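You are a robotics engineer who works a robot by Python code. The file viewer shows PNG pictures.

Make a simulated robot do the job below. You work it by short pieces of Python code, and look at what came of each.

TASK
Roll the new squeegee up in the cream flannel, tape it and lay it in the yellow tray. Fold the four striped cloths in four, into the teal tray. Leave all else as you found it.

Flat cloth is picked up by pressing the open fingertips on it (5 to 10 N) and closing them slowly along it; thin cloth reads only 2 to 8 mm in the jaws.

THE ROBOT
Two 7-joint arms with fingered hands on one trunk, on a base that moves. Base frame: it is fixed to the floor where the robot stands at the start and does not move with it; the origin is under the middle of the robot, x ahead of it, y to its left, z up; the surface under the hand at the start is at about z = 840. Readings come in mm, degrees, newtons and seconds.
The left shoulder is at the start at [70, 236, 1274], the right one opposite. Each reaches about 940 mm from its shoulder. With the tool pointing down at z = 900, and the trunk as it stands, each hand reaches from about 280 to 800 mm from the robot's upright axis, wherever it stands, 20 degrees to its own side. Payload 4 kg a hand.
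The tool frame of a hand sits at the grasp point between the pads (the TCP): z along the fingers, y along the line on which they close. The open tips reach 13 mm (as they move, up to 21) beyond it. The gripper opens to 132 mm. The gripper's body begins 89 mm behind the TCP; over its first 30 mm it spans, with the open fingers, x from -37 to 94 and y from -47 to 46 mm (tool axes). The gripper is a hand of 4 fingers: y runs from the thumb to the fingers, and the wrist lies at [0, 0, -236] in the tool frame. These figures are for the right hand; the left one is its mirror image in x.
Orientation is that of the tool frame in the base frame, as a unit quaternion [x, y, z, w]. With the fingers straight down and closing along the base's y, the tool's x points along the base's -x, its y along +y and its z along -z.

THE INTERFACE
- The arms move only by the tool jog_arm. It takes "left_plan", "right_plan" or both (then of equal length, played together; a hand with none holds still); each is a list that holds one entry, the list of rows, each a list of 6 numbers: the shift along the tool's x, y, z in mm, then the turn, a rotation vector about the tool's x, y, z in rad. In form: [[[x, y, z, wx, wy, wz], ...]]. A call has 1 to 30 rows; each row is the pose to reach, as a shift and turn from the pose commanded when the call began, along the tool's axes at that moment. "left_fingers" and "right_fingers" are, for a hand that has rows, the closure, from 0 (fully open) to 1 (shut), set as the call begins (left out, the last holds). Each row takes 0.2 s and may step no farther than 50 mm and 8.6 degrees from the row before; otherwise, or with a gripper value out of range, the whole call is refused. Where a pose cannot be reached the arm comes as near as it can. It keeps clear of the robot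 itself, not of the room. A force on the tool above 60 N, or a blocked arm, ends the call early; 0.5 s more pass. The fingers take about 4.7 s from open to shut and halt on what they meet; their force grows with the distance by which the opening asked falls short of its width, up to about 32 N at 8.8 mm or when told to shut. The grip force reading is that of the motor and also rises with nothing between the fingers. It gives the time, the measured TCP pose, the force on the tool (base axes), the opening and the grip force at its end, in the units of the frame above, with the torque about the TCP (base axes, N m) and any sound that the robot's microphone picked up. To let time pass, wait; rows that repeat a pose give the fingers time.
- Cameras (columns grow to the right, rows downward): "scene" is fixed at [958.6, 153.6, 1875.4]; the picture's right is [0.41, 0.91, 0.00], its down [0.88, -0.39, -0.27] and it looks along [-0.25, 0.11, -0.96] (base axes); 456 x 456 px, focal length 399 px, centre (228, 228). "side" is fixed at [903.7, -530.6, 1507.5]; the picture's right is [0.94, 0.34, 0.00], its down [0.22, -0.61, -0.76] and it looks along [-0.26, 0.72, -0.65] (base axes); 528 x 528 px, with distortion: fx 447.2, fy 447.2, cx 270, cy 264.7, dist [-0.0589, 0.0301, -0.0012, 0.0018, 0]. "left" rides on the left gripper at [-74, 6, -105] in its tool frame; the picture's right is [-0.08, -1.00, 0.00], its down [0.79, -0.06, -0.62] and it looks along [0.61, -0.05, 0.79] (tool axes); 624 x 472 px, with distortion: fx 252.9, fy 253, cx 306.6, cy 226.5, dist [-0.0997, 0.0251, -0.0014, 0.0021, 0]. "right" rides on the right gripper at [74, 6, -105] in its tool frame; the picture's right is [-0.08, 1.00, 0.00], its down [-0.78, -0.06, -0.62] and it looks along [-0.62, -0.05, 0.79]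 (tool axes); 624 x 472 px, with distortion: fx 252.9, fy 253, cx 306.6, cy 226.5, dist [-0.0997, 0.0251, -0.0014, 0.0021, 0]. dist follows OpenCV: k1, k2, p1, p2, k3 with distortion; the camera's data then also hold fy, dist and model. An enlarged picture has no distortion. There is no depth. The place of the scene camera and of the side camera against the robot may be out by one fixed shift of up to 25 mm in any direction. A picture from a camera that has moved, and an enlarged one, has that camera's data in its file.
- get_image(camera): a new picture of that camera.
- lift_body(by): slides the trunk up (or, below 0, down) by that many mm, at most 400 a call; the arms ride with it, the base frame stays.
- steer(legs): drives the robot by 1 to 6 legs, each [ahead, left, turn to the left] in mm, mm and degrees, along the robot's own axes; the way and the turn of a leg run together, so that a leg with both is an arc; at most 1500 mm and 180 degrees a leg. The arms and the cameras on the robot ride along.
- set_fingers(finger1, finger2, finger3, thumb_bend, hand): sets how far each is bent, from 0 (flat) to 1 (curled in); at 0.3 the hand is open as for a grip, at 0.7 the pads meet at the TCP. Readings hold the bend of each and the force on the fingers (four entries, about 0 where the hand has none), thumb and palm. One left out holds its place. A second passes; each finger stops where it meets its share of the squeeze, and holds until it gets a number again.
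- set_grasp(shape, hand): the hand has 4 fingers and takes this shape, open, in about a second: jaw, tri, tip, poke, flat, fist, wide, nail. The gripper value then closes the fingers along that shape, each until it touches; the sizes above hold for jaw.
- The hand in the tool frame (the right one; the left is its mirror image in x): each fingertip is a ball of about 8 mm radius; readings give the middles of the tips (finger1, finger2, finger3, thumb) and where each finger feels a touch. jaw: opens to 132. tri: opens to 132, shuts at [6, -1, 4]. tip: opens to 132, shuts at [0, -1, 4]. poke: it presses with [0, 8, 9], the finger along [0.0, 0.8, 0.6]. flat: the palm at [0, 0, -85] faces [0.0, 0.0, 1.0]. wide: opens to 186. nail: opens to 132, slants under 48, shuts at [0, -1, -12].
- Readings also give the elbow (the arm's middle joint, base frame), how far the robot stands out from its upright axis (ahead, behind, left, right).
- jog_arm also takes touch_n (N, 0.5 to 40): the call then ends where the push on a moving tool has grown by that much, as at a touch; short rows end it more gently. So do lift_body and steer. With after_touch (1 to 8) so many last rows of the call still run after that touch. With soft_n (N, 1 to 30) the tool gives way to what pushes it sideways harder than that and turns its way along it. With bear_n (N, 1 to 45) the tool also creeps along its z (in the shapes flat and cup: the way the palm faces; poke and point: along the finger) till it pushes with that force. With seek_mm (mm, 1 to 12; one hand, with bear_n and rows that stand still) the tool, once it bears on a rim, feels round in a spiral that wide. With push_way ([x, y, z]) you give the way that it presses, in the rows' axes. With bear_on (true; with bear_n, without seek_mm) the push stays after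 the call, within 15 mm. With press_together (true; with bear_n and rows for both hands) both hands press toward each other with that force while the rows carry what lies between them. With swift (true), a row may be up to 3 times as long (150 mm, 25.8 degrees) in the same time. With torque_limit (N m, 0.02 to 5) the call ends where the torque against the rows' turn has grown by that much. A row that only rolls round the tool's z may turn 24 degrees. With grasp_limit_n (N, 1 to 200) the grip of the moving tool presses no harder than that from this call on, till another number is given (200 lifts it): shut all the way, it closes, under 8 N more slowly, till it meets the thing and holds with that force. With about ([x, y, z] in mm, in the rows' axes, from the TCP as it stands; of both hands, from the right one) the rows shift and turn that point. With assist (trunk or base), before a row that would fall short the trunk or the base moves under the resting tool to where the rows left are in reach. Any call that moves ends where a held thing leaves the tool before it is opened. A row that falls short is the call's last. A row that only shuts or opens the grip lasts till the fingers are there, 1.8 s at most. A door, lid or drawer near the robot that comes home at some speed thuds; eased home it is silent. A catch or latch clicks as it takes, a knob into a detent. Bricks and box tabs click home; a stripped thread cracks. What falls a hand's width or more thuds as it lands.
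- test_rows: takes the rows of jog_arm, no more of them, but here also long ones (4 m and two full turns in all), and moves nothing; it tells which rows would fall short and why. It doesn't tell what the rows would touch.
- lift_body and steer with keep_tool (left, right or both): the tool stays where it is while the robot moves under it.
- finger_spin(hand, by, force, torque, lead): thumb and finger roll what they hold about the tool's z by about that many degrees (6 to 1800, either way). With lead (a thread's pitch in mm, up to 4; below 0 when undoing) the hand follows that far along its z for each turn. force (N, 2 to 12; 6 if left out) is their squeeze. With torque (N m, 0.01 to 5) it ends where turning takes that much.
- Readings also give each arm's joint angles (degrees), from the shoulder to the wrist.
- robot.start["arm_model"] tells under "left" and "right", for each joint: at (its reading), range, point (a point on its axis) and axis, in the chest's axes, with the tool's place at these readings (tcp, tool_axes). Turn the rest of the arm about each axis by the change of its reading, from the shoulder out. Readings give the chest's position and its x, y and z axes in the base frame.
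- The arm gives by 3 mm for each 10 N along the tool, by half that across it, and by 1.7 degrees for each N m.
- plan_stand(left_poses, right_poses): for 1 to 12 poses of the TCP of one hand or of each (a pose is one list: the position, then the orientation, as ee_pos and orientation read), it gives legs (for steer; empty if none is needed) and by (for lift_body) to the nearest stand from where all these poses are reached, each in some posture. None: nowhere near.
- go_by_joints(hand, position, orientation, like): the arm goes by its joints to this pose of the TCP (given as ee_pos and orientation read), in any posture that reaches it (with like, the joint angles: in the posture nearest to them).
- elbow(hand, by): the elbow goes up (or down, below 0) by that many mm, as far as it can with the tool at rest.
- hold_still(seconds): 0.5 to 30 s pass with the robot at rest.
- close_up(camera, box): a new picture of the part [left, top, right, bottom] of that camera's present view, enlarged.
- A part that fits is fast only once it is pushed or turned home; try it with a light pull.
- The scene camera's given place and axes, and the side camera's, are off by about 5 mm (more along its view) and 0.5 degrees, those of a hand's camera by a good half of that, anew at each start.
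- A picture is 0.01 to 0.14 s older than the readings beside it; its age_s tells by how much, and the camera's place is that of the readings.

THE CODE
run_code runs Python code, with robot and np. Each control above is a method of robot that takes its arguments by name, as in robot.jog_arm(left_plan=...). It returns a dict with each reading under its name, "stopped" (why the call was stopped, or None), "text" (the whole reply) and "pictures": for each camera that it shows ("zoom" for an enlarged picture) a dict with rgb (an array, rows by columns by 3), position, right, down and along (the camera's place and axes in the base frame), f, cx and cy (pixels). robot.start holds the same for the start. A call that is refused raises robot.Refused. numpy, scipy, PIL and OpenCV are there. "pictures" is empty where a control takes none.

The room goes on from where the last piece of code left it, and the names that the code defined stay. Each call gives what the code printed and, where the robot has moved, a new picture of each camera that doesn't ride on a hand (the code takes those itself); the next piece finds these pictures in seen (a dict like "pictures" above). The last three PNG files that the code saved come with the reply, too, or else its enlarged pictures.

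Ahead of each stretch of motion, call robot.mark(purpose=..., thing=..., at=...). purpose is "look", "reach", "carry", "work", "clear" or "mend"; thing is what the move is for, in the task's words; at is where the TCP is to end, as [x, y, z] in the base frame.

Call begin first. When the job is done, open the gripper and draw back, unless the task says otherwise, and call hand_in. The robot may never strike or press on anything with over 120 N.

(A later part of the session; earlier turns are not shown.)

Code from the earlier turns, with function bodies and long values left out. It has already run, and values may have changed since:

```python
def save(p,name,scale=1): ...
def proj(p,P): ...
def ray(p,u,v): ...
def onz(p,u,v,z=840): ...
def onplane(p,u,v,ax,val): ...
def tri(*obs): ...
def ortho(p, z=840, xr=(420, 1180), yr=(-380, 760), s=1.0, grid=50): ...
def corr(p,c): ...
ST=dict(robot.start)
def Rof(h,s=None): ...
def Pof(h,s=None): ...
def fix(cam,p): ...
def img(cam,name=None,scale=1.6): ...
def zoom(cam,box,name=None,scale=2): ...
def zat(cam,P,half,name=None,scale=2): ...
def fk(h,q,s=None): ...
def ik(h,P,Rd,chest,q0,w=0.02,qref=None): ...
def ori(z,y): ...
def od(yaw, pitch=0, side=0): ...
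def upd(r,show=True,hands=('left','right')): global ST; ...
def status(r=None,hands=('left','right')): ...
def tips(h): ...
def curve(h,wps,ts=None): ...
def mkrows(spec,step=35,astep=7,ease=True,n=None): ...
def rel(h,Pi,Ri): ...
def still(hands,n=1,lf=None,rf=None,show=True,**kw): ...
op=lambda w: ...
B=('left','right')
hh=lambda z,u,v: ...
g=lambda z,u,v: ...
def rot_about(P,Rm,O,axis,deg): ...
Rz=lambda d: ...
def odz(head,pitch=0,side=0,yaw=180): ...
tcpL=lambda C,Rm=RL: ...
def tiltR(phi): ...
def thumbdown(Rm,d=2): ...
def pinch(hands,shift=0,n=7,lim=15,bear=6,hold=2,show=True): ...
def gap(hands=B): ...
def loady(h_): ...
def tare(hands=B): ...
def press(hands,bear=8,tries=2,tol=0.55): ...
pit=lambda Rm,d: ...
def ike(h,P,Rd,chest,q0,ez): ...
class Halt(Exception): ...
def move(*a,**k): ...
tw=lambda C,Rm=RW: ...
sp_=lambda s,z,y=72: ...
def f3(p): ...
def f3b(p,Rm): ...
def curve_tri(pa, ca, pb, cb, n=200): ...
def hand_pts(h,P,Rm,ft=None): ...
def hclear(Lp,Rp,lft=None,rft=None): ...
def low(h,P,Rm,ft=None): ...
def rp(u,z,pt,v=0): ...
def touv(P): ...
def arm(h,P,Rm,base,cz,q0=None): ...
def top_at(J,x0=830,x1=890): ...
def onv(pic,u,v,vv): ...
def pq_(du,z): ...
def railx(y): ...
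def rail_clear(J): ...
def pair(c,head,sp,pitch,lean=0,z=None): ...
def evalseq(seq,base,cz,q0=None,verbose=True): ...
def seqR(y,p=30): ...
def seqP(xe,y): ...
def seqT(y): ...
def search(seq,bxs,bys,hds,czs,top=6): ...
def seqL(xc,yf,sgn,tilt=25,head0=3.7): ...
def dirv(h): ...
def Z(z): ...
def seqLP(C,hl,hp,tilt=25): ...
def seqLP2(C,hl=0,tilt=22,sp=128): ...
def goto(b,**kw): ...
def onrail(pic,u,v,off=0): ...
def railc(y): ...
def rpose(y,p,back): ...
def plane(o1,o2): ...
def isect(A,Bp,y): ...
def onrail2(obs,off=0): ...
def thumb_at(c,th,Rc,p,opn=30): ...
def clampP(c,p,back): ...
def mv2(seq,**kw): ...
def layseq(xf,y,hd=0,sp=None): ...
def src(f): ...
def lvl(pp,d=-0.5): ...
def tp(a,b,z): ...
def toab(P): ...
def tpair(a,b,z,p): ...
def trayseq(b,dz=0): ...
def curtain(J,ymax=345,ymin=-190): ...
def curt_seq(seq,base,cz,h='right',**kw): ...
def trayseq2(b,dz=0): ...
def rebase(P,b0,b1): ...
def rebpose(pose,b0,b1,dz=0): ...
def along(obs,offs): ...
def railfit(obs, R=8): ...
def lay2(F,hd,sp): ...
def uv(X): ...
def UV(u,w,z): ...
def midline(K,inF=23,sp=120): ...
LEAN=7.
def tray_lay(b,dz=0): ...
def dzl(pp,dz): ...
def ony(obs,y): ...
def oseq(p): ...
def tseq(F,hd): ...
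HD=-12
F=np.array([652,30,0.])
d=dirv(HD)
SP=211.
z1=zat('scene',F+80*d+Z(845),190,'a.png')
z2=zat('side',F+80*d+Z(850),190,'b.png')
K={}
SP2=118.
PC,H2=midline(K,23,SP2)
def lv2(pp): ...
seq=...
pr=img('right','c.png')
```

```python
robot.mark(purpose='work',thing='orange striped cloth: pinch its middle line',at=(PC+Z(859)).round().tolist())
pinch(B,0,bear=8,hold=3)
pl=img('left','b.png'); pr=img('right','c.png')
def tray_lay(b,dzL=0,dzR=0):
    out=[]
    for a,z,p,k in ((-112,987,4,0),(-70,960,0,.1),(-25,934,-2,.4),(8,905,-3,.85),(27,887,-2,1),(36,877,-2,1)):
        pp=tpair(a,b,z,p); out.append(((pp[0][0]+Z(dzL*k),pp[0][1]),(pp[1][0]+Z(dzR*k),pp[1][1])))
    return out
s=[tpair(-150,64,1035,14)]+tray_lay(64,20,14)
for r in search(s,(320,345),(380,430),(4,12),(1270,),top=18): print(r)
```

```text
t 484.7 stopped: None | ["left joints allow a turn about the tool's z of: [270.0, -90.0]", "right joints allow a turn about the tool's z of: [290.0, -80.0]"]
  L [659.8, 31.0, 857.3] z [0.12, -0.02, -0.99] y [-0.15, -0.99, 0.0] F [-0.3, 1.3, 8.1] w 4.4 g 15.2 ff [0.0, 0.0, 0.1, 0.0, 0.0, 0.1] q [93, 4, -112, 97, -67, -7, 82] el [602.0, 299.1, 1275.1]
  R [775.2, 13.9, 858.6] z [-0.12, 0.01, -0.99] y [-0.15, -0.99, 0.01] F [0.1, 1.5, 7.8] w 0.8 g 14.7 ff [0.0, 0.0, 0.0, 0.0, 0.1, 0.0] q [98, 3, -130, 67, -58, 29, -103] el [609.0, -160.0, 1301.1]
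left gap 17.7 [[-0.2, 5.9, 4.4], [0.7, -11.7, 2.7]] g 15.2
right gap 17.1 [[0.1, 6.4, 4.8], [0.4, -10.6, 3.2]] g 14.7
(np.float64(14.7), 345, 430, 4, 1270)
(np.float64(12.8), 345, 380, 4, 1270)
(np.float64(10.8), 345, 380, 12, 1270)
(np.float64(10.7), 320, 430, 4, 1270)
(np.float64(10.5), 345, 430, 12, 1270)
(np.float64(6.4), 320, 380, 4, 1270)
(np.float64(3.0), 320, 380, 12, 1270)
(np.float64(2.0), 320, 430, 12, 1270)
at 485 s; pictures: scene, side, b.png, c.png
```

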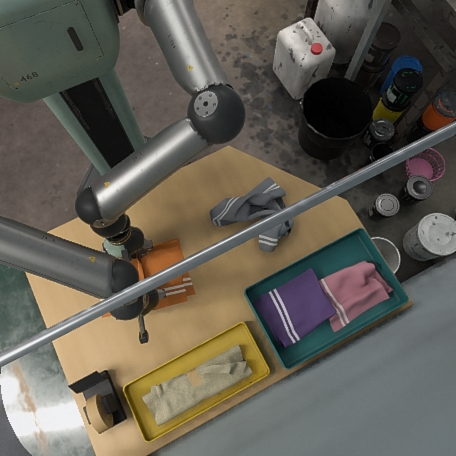

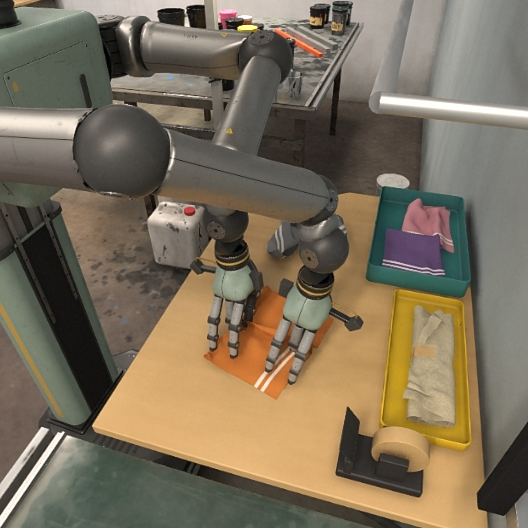

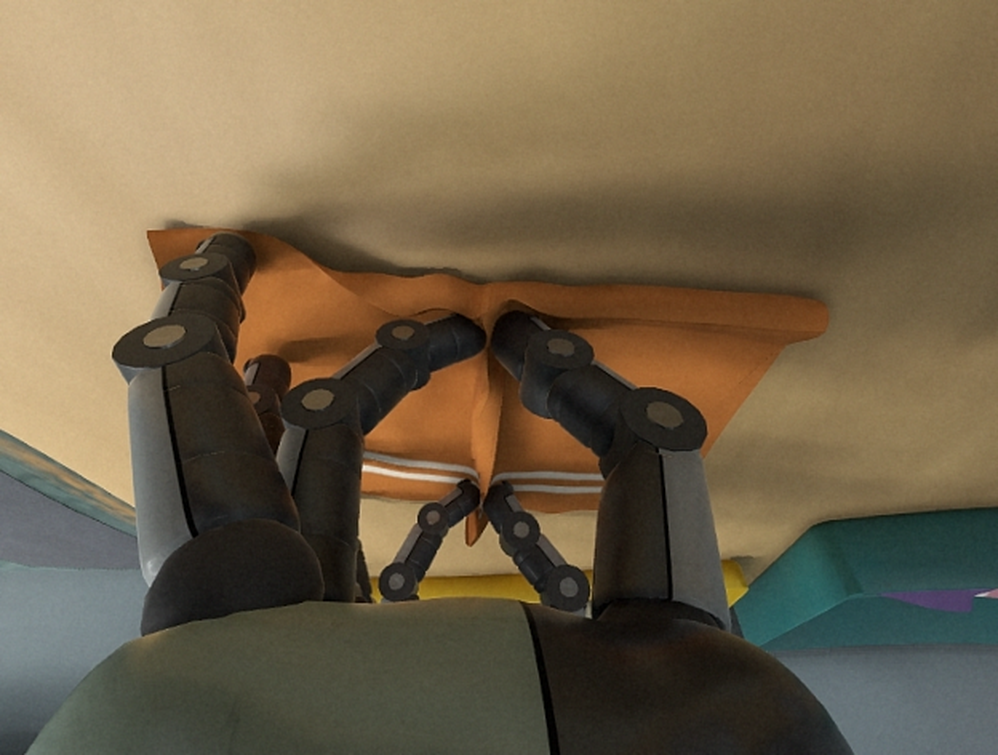

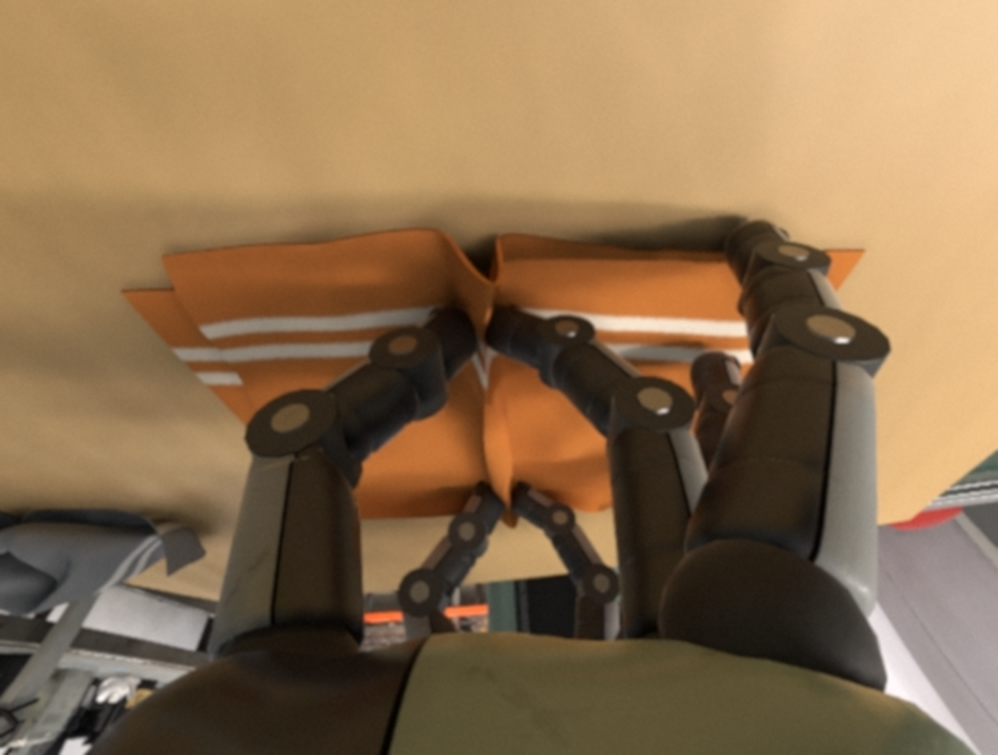

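```python
SP2=float(np.linalg.norm(Pof('left')-Pof('right')))+0.7; print(SP2)
BT=(340,410,6); Bnow=tuple(ST['robot x, y, heading']); b0=64
pre0=tuple(rebpose(p,Bnow,BT) for p in tpair(-150,b0,1035,14)); cpre=(pre0[0][0]+pre0[1][0])/2; print(cpre)
c0=(Pof('left')+Pof('right'))/2*[1,1,0]
seq=[pair(c0+Z(900),H2,SP2,0,LEAN),pair(c0+Z(975)+[-4,4,0],H2-8,SP2,0,LEAN),pair((c0+cpre*[1,1,0])/2+Z(1025),40,SP2,6,LEAN),pre0]
r=mv2(seq,step=22,test=True)
if 'every row' in r['text']:
    robot.mark(purpose='carry',thing='orange striped cloth',at=tp(-150,b0,1035).round().tolist())
    mv2(seq,step=22); gap()
    if min(ST[h+'_finger_force'] for h in B)>10:
        r=goto(BT)
    cc=(Pof('left')+Pof('right'))/2
    z2=zat('side',cc-Z(50),150,'a.png'); pl=img('left','b.png'); pr=img('right','c.png')
```

```text
117.36730476015987
[ 651.3   90.4 1035. ]
rows 18 every row is in reach
left fingertips at the last pose, as now bent (base frame): [[578.0, 173.0, 1007.0], [647.0, 149.0, 1026.0], [576.0, 127.0, 1011.0], [665.0, 148.0, 1031.0]]
right fingertips at the last pose, as now bent (base frame): [[575.0, 10.0, 1006.0], [645.0, 32.0, 1025.0], [575.0, 56.0, 1011.0], [661.0, 31.0, 1031.0]]
t 488.9 stopped: None | ["left joints allow a turn about the tool's z of: [180.0, -170.0]", "right joints allow a turn about the tool's z of: [160.0, -190.0]"]
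  L [652.9, 149.6, 1031.6] z [0.23, -0.13, -0.96] y [-0.97, 0.02, -0.24] F [-0.3, -0.1, 0.6] w 4.0 g 15.0 ff [0.0, 0.0, 0.0, 0.0, 0.0, 0.0] q [120, 31, -112, 127, -64, 3, 2] el [526.0, 457.1, 1416.1]
  R [650.5, 30.7, 1031.3] z [0.24, 0.11, -0.96] y [-0.97, 0.02, -0.24] F [0.0, 0.2, -0.1] w 0.6 g 15.2 ff [0.0, 0.0, 0.1, 0.0, 0.0, 0.0] q [115, 24, -104, 124, -70, 1, 12] el [566.8, -279.0, 1402.1]
left gap 16.4 [[-0.2, 5.9, 4.4], [-0.3, -10.5, 3.2]] g 15.0
right gap 17.1 [[0.1, 6.4, 4.8], [0.4, -10.6, 3.2]] g 15.2
t 491.5 stopped: None | []
  L [795.2, 525.8, 1032.1] z [0.24, -0.11, -0.96] y [-0.97, -0.06, -0.24] F [-0.3, -0.3, 0.5] w 4.0 g 15.0 ff [0.0, 0.0, 0.0, 0.1, 0.1, 0.0] q [120, 31, -112, 127, -64, 3, 2] el [645.1, 823.0, 1416.0]
  R [802.8, 408.1, 1031.8] z [0.23, 0.14, -0.96] y [-0.97, -0.06, -0.24] F [-0.4, 0.4, 0.1] w 0.6 g 15.2 ff [0.0, 0.0, 0.0, 0.1, 0.0, 0.0] q [115, 23, -104, 124, -70, 1, 12] el [747.1, 93.8, 1401.8]
base [338.1, 398.9, 5.9] [343.9, 398.4, 1269.3]
at 493 s; pictures: scene, side, a.png, b.png, c.png
```

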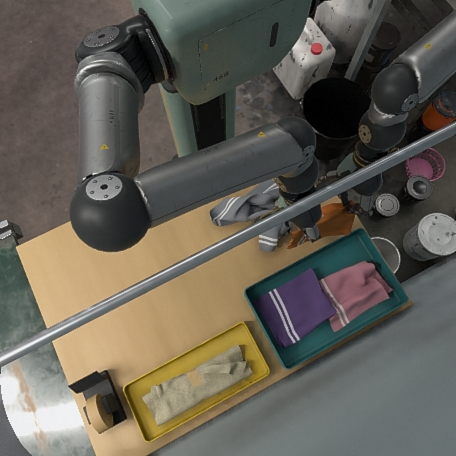

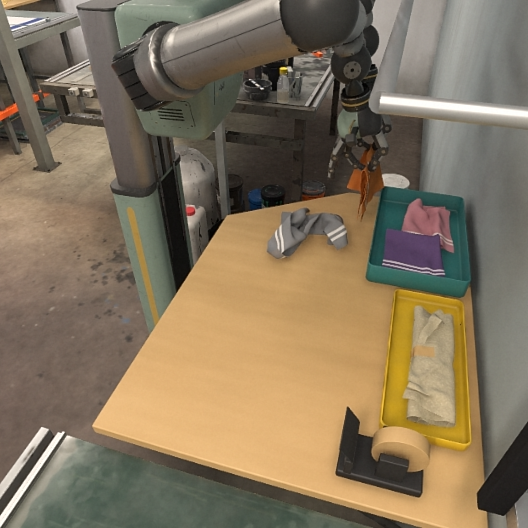

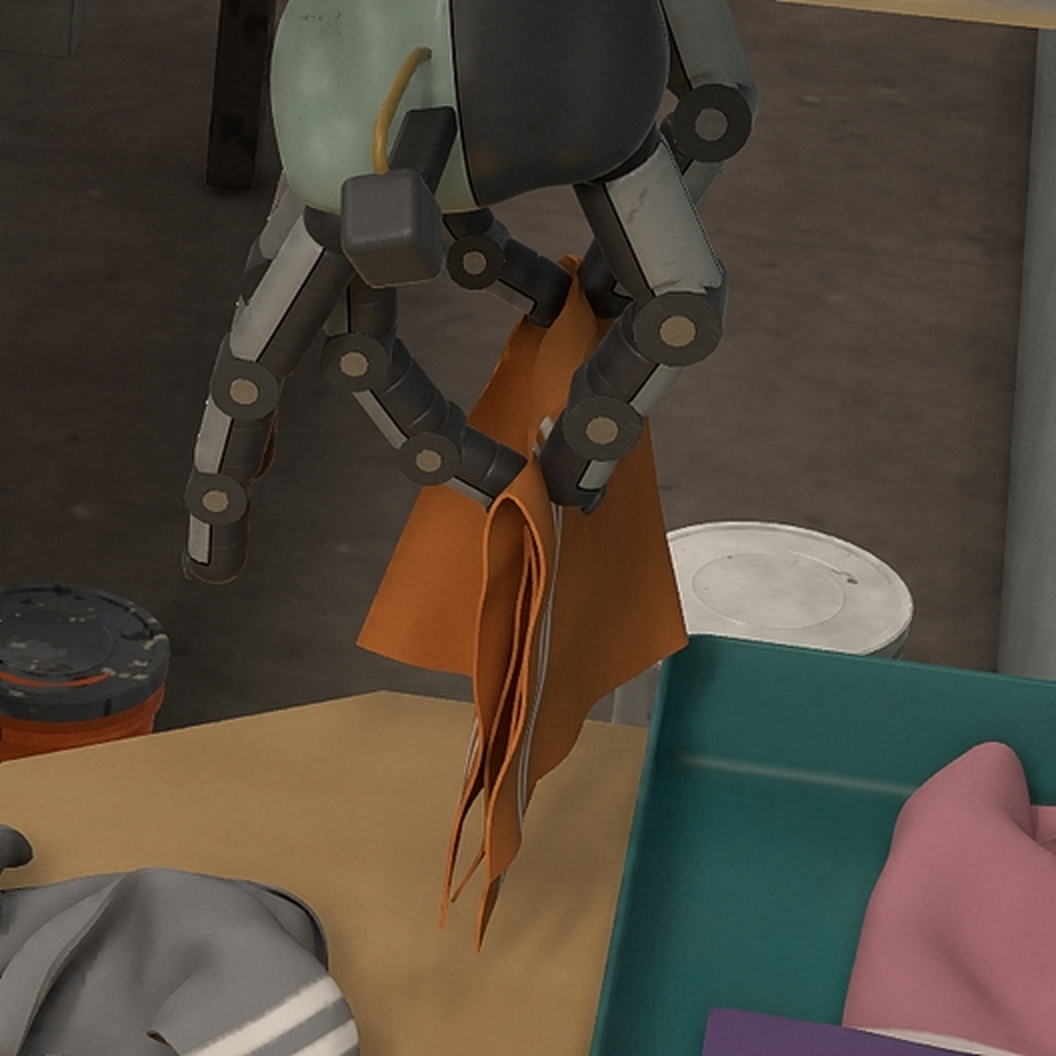

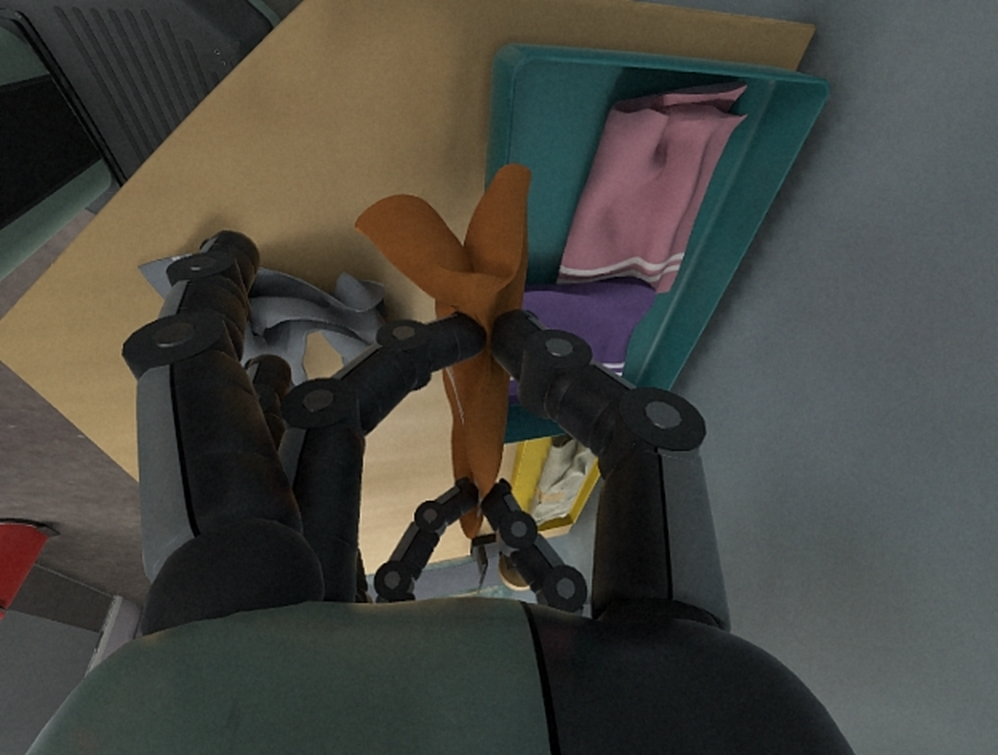

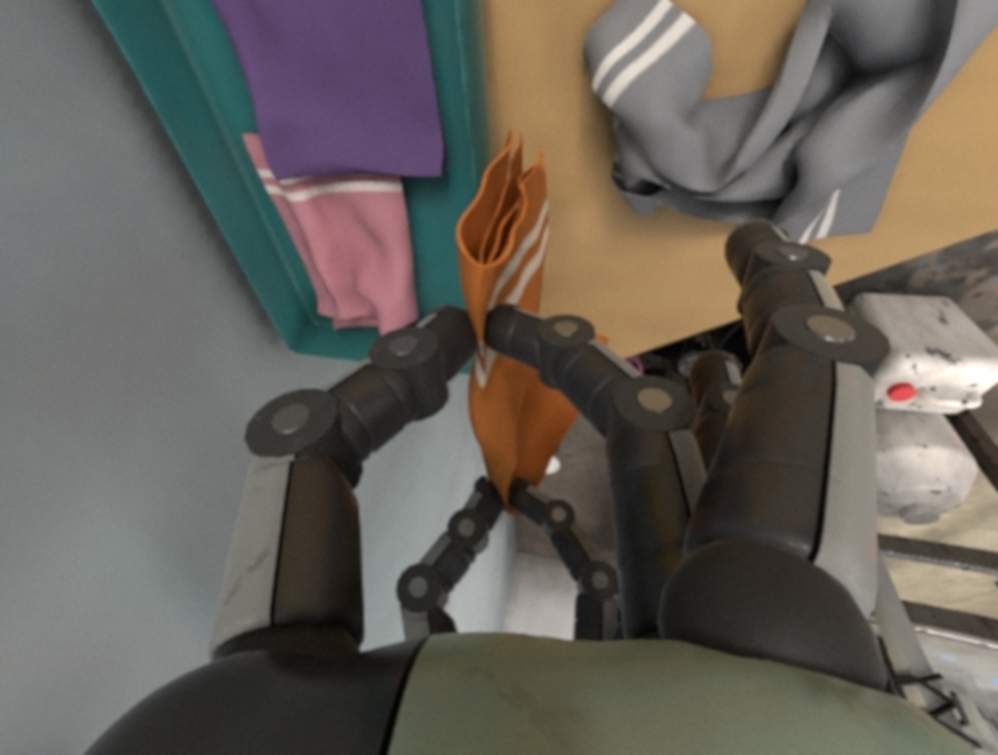

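```python
print('fwd corner',toab(tri(hh(z2,690,645),g(pl,518,165))[0]).round(1),'rear',toab(tri(hh(z2,357,643),g(pl,357,218))[0]).round(1),'stripe',toab(tri(hh(z2,478,951),g(pr,511,130))[0]).round(1))
print([toab(Pof(h)).round(1) for h in B])
print('grey far',toab(tri(hh(z2,325,930),g(pr,613,178))[0]).round(1))
```

```text
fwd corner [-104.7  122.9  913.3] rear [-195.7   97.2  913.8] stripe [-139.5  -35.7  903.3]
[array([-151.7,  109.4, 1032.1]), array([-151.5,   -8.5, 1031.8])]
grey far [-188.6   -2.1  877.9]
at 493 s; pictures: none, as the robot has not moved
```

```python
b0=67
seq=[tpair(-168,60,1012,8),tpair(-163,b0,984,4)]+tray_lay(b0,20,14)
seq[2]=tpair(-118,b0,974,2)
r=mv2(seq,step=16,test=True)
if 'every row' in r['text']:
    robot.mark(purpose='work',thing='orange striped cloth: lay it in the teal tray',at=tp(36,b0,894).round().tolist())
    mv2(seq[:6],step=16); gap()
    z1=zat('scene',tp(-20,60,860),160,'a.png'); z2=zat('side',tp(-20,60,880),160,'b.png'); pr=img('right'); pl=img('left','c.png')
```

```text
rows 20 every row is in reach
left fingertips at the last pose, as now bent (base frame): [[903.0, 572.0, 892.0], [976.0, 554.0, 893.0], [906.0, 527.0, 898.0], [993.0, 555.0, 893.0]]
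right fingertips at the last pose, as now bent (base frame): [[913.0, 410.0, 886.0], [983.0, 438.0, 886.0], [910.0, 456.0, 892.0], [1000.0, 438.0, 887.0]]
t 498.3 stopped: None | ["left joints allow a turn about the tool's z of: [150.0, -220.0]", "right joints allow a turn about the tool's z of: [210.0, -170.0]"]
  L [954.1, 553.9, 921.2] z [-0.04, -0.13, -0.99] y [-1.0, -0.06, 0.05] F [-0.2, -0.2, 0.5] w 4.0 g 14.6 ff [0.0, 0.0, 0.0, 0.0, 0.1, 0.0] q [103, 13, -123, 70, -60, 28, -32] el [718.9, 728.0, 1327.9]
  R [961.8, 435.9, 916.1] z [-0.05, 0.12, -0.99] y [-1.0, -0.07, 0.05] F [-0.5, 0.3, 0.2] w 0.4 g 14.9 ff [0.0, 0.0, 0.0, 0.0, 0.1, 0.0] q [100, 6, -118, 66, -63, 25, -25] el [780.2, 195.9, 1312.0]
left gap 16.4 [[-0.2, 5.9, 4.4], [-0.3, -10.5, 3.2]] g 14.6
right gap 17.1 [[0.1, 6.4, 4.8], [0.4, -10.6, 3.2]] g 14.9
at 498 s; pictures: scene, side, a.png, b.png, c.png
```

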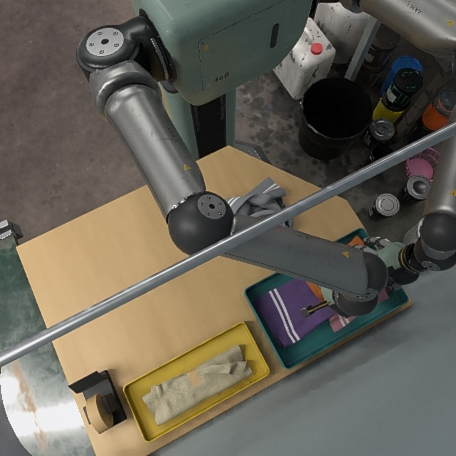

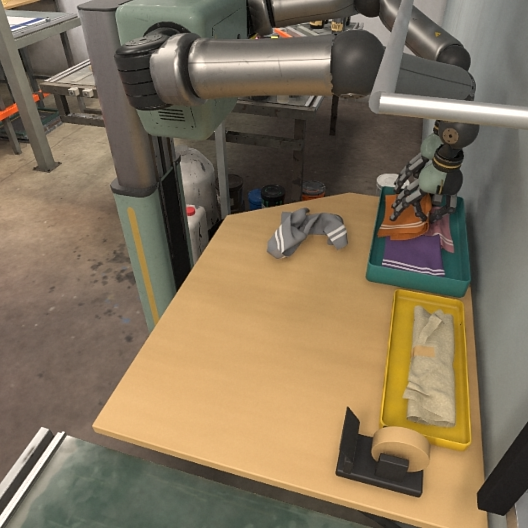

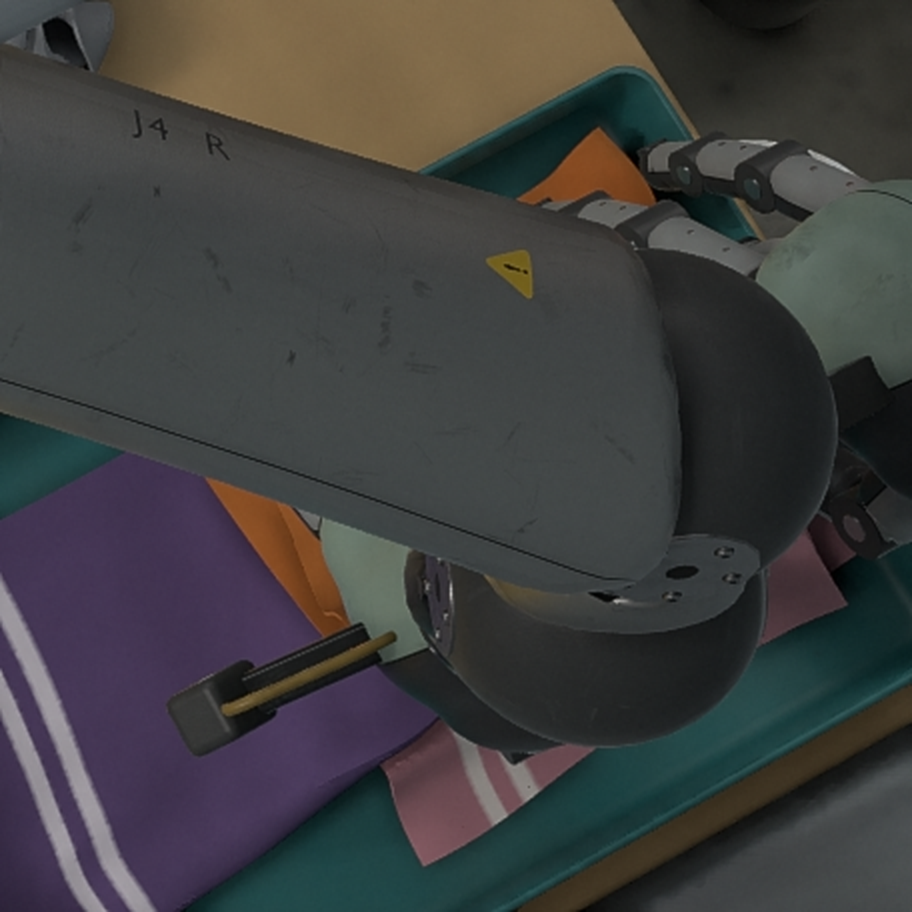

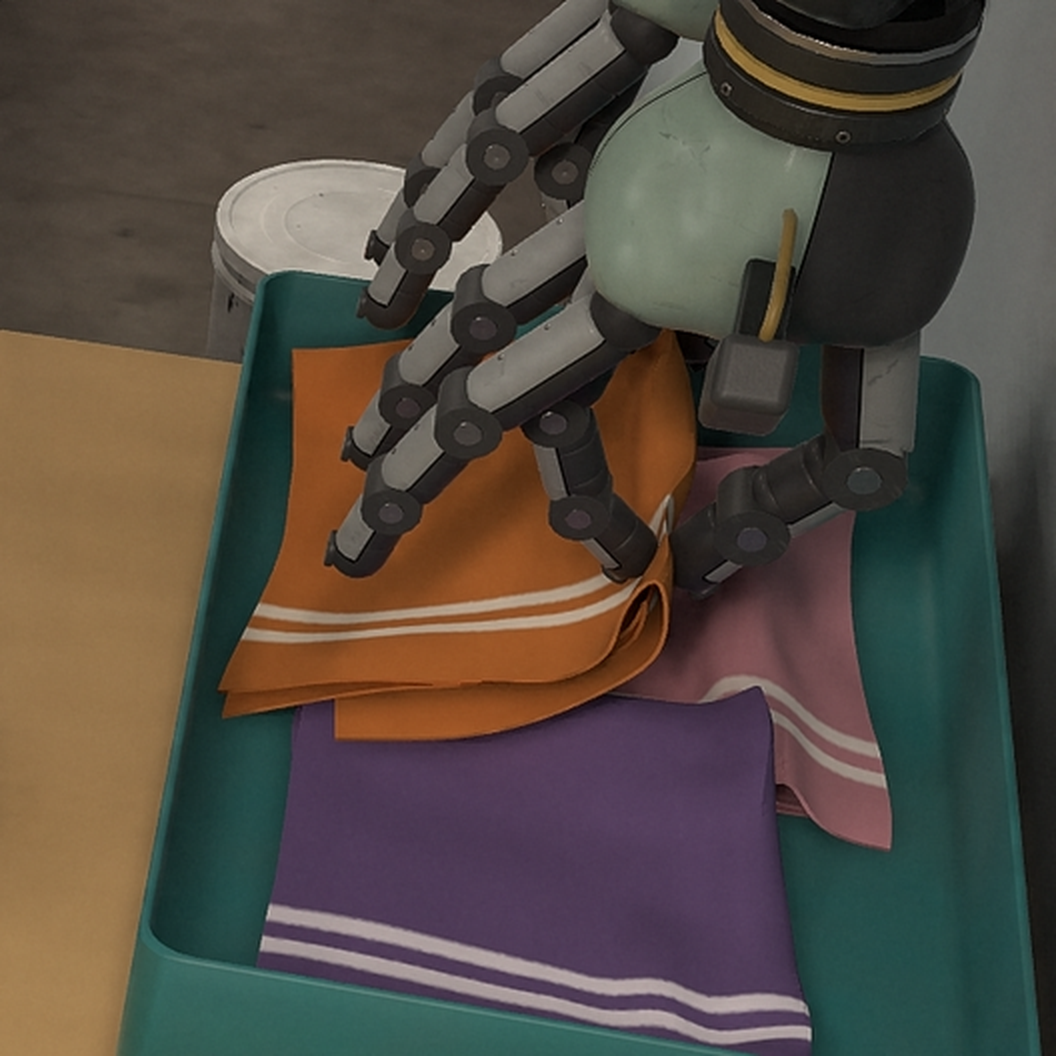

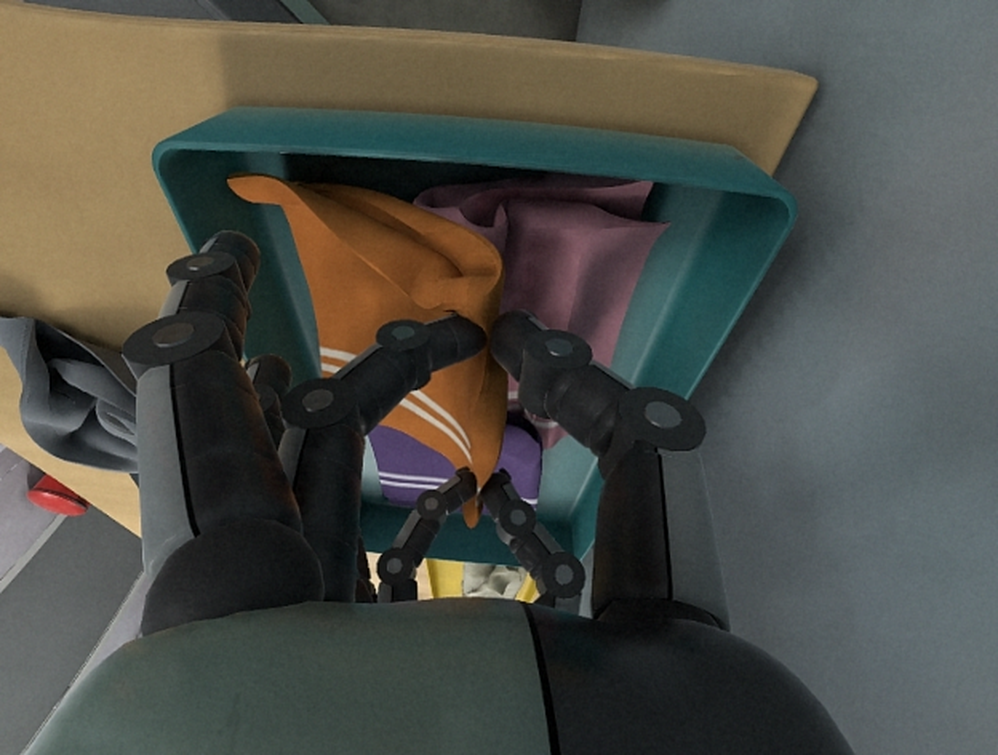

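```python
def dz2(pp,l,r): return ((pp[0][0]+Z(l),pp[0][1]),(pp[1][0]+Z(r),pp[1][1]))
seq=[dz2(tpair(29,b0,887,-2),20,16),dz2(tpair(41,b0,877,-1),19,15)]
rel_=dz2(tpair(45,b0,884,1),17,14)
r=mv2(seq+[rel_],test=True)
if 'every row' in r['text']:
    mv2(seq,step=10)
    robot.mark(purpose='clear',thing='orange striped cloth',at=tp(-90,b0,985).round().tolist())
    mv2([rel_],n=5,hold=1,lf=op(40),rf=op(40))
    mv2([tpair(40,b0,928,3),tpair(-10,b0-5,950,10),tpair(-100,b0-30,985,24)],step=24)
    z1=zat('scene',tp(-10,20,860),200,'a.png'); z2=zat('side',tp(-10,20,880),170,'b.png'); pl=img('left','c.png'); pr=img('right')
```

```text
rows 3 every row is in reach
left fingertips at the last pose, as now bent (base frame): [[912.0, 571.0, 893.0], [985.0, 553.0, 897.0], [914.0, 525.0, 899.0], [1002.0, 554.0, 899.0]]
right fingertips at the last pose, as now bent (base frame): [[921.0, 410.0, 890.0], [992.0, 437.0, 893.0], [918.0, 456.0, 896.0], [1009.0, 438.0, 895.0]]
t 500.1 stopped: None | ["left joints allow a turn about the tool's z of: [150.0, -230.0]", "right joints allow a turn about the tool's z of: [220.0, -160.0]"]
  L [986.7, 553.5, 896.2] z [-0.01, -0.12, -0.99] y [-1.0, -0.07, 0.02] F [-0.6, 0.0, 0.5] w 4.0 g 15.5 ff [0.0, 0.0, 0.0, 0.0, 0.1, 0.0] q [99, 8, -126, 59, -58, 30, -35] el [728.1, 699.0, 1305.0]
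  R [994.2, 437.0, 892.2] z [-0.03, 0.12, -0.99] y [-1.0, -0.06, 0.02] F [-0.4, 0.4, 0.3] w 0.4 g 15.1 ff [0.1, 0.0, 0.0, 0.0, 0.0, 0.0] q [96, 2, -122, 54, -61, 27, -29] el [779.1, 224.1, 1290.2]
t 501.8 stopped: None | ["left joints allow a turn about the tool's z of: [150.0, -230.0]", "right joints allow a turn about the tool's z of: [220.0, -160.0]"]
  L [990.6, 554.6, 901.3] z [0.03, -0.12, -0.99] y [-1.0, -0.07, -0.02] F [-0.5, -0.1, 0.3] w 40.3 g 0.1 ff [0.0, 0.0, 0.0, 0.1, 0.1, 0.0] q [100, 10, -125, 62, -57, 26, -34] el [726.0, 710.2, 1310.0]
  R [997.5, 436.7, 897.4] z [0.01, 0.13, -0.99] y [-1.0, -0.06, -0.01] F [-0.1, 0.3, 0.2] w 40.5 g 0.0 ff [0.0, 0.0, 0.1, 0.0, 0.1, 0.1] q [97, 4, -120, 58, -60, 24, -28] el [780.1, 213.0, 1296.1]
t 504.3 stopped: None | ["left joints allow a turn about the tool's z of: [180.0, -180.0]", "right joints allow a turn about the tool's z of: [170.0, -190.0]"]
  L [846.8, 515.4, 984.7] z [0.41, -0.1, -0.91] y [-0.91, -0.05, -0.41] F [-0.6, 0.0, 0.8] w 40.3 g 0.1 ff [0.0, 0.0, 0.1, 0.0, 0.0, 0.0] q [114, 26, -117, 123, -59, -15, 0] el [674.0, 799.9, 1386.8]
  R [854.3, 398.0, 985.1] z [0.4, 0.15, -0.9] y [-0.91, -0.06, -0.41] F [0.0, 0.0, 0.6] w 40.5 g 0.2 ff [0.0, 0.1, 0.1, 0.0, 0.0, 0.0] q [111, 24, -113, 123, -65, -16, 8] el [756.0, 92.8, 1377.1]
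at 504 s; pictures: scene, side, a.png, b.png, c.png
```

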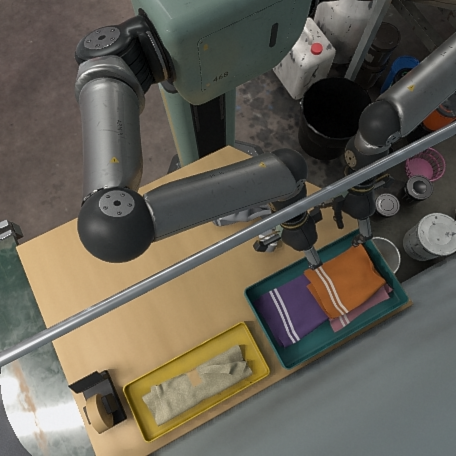

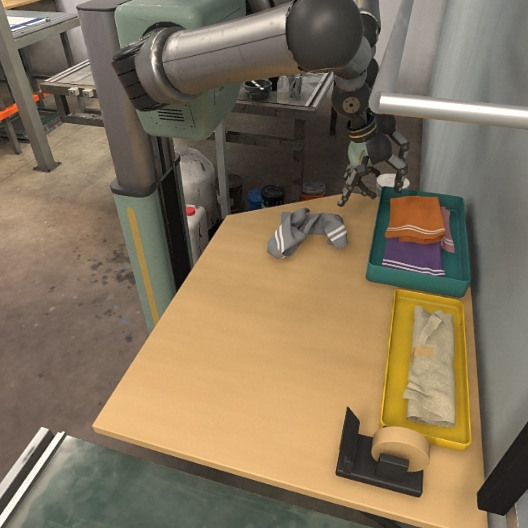

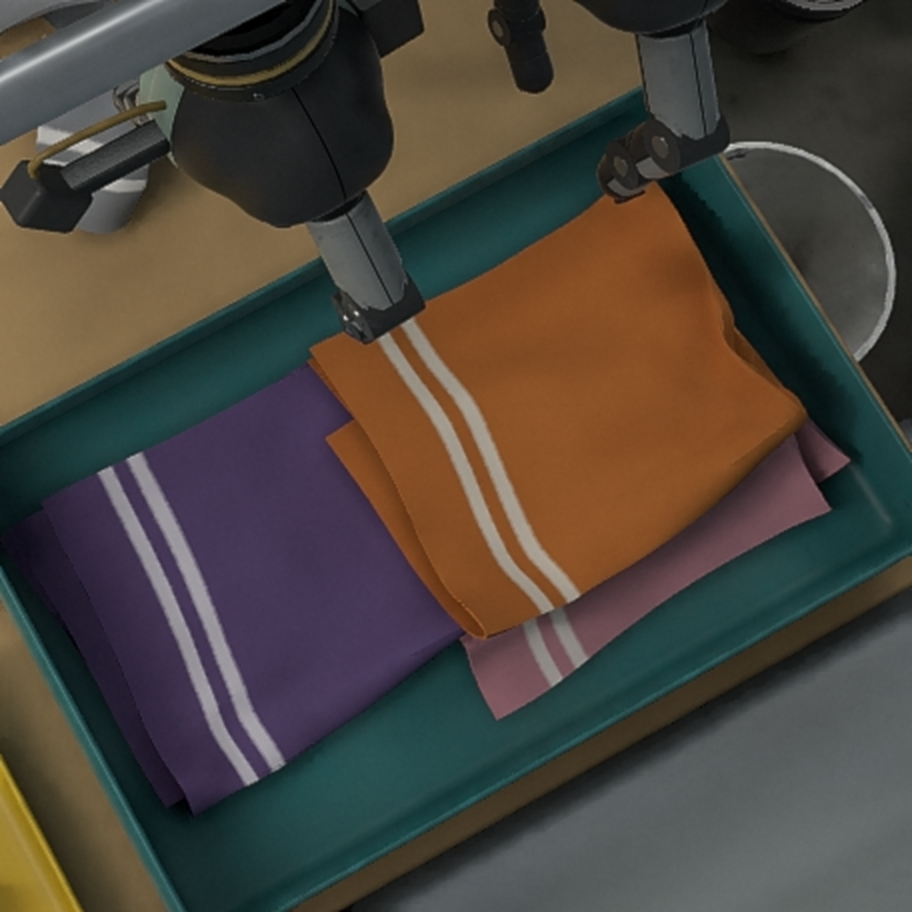

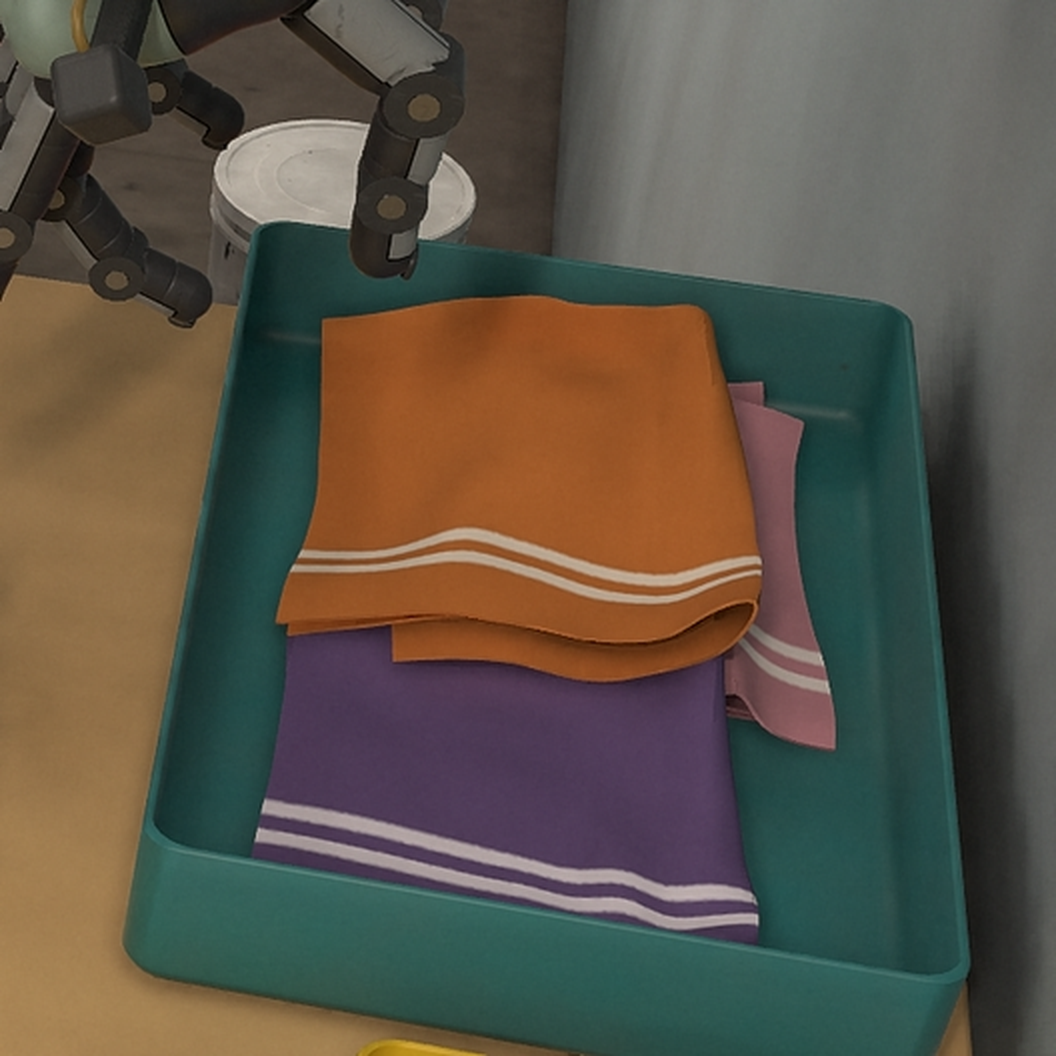

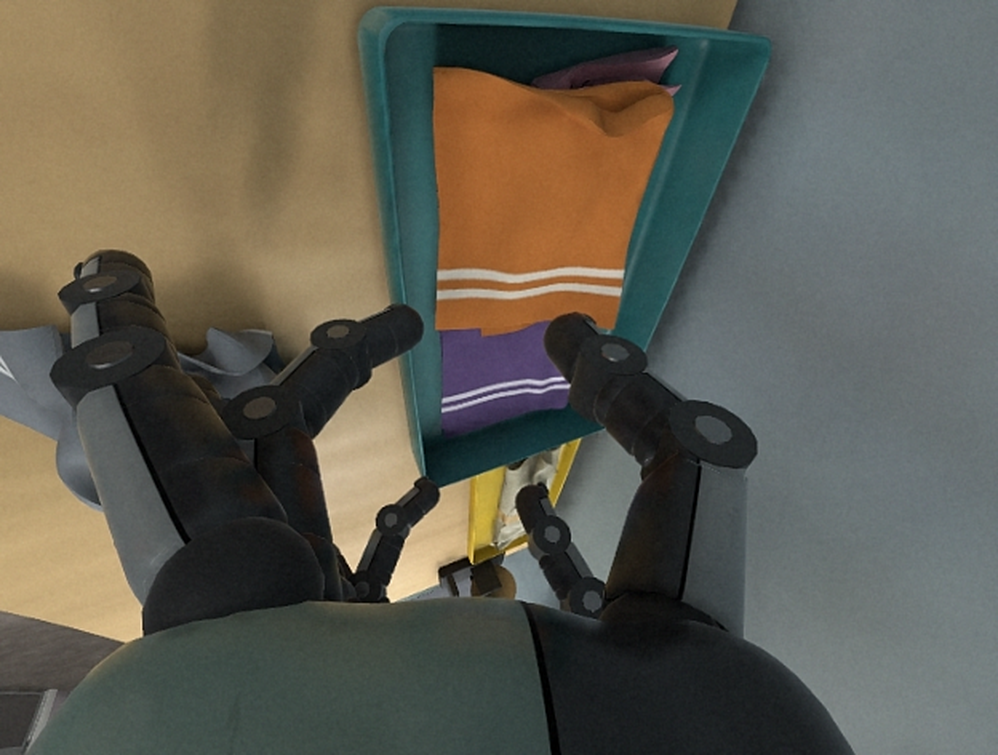

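```python
G0=[700,360,860]
gs=zat('side',G0,130,'a.png'); gr=zat('right',[730,350,860],120,'b.png'); save(pr,'c.png',1.6)
```

```text
at 504 s; pictures: a.png, b.png, c.png
```

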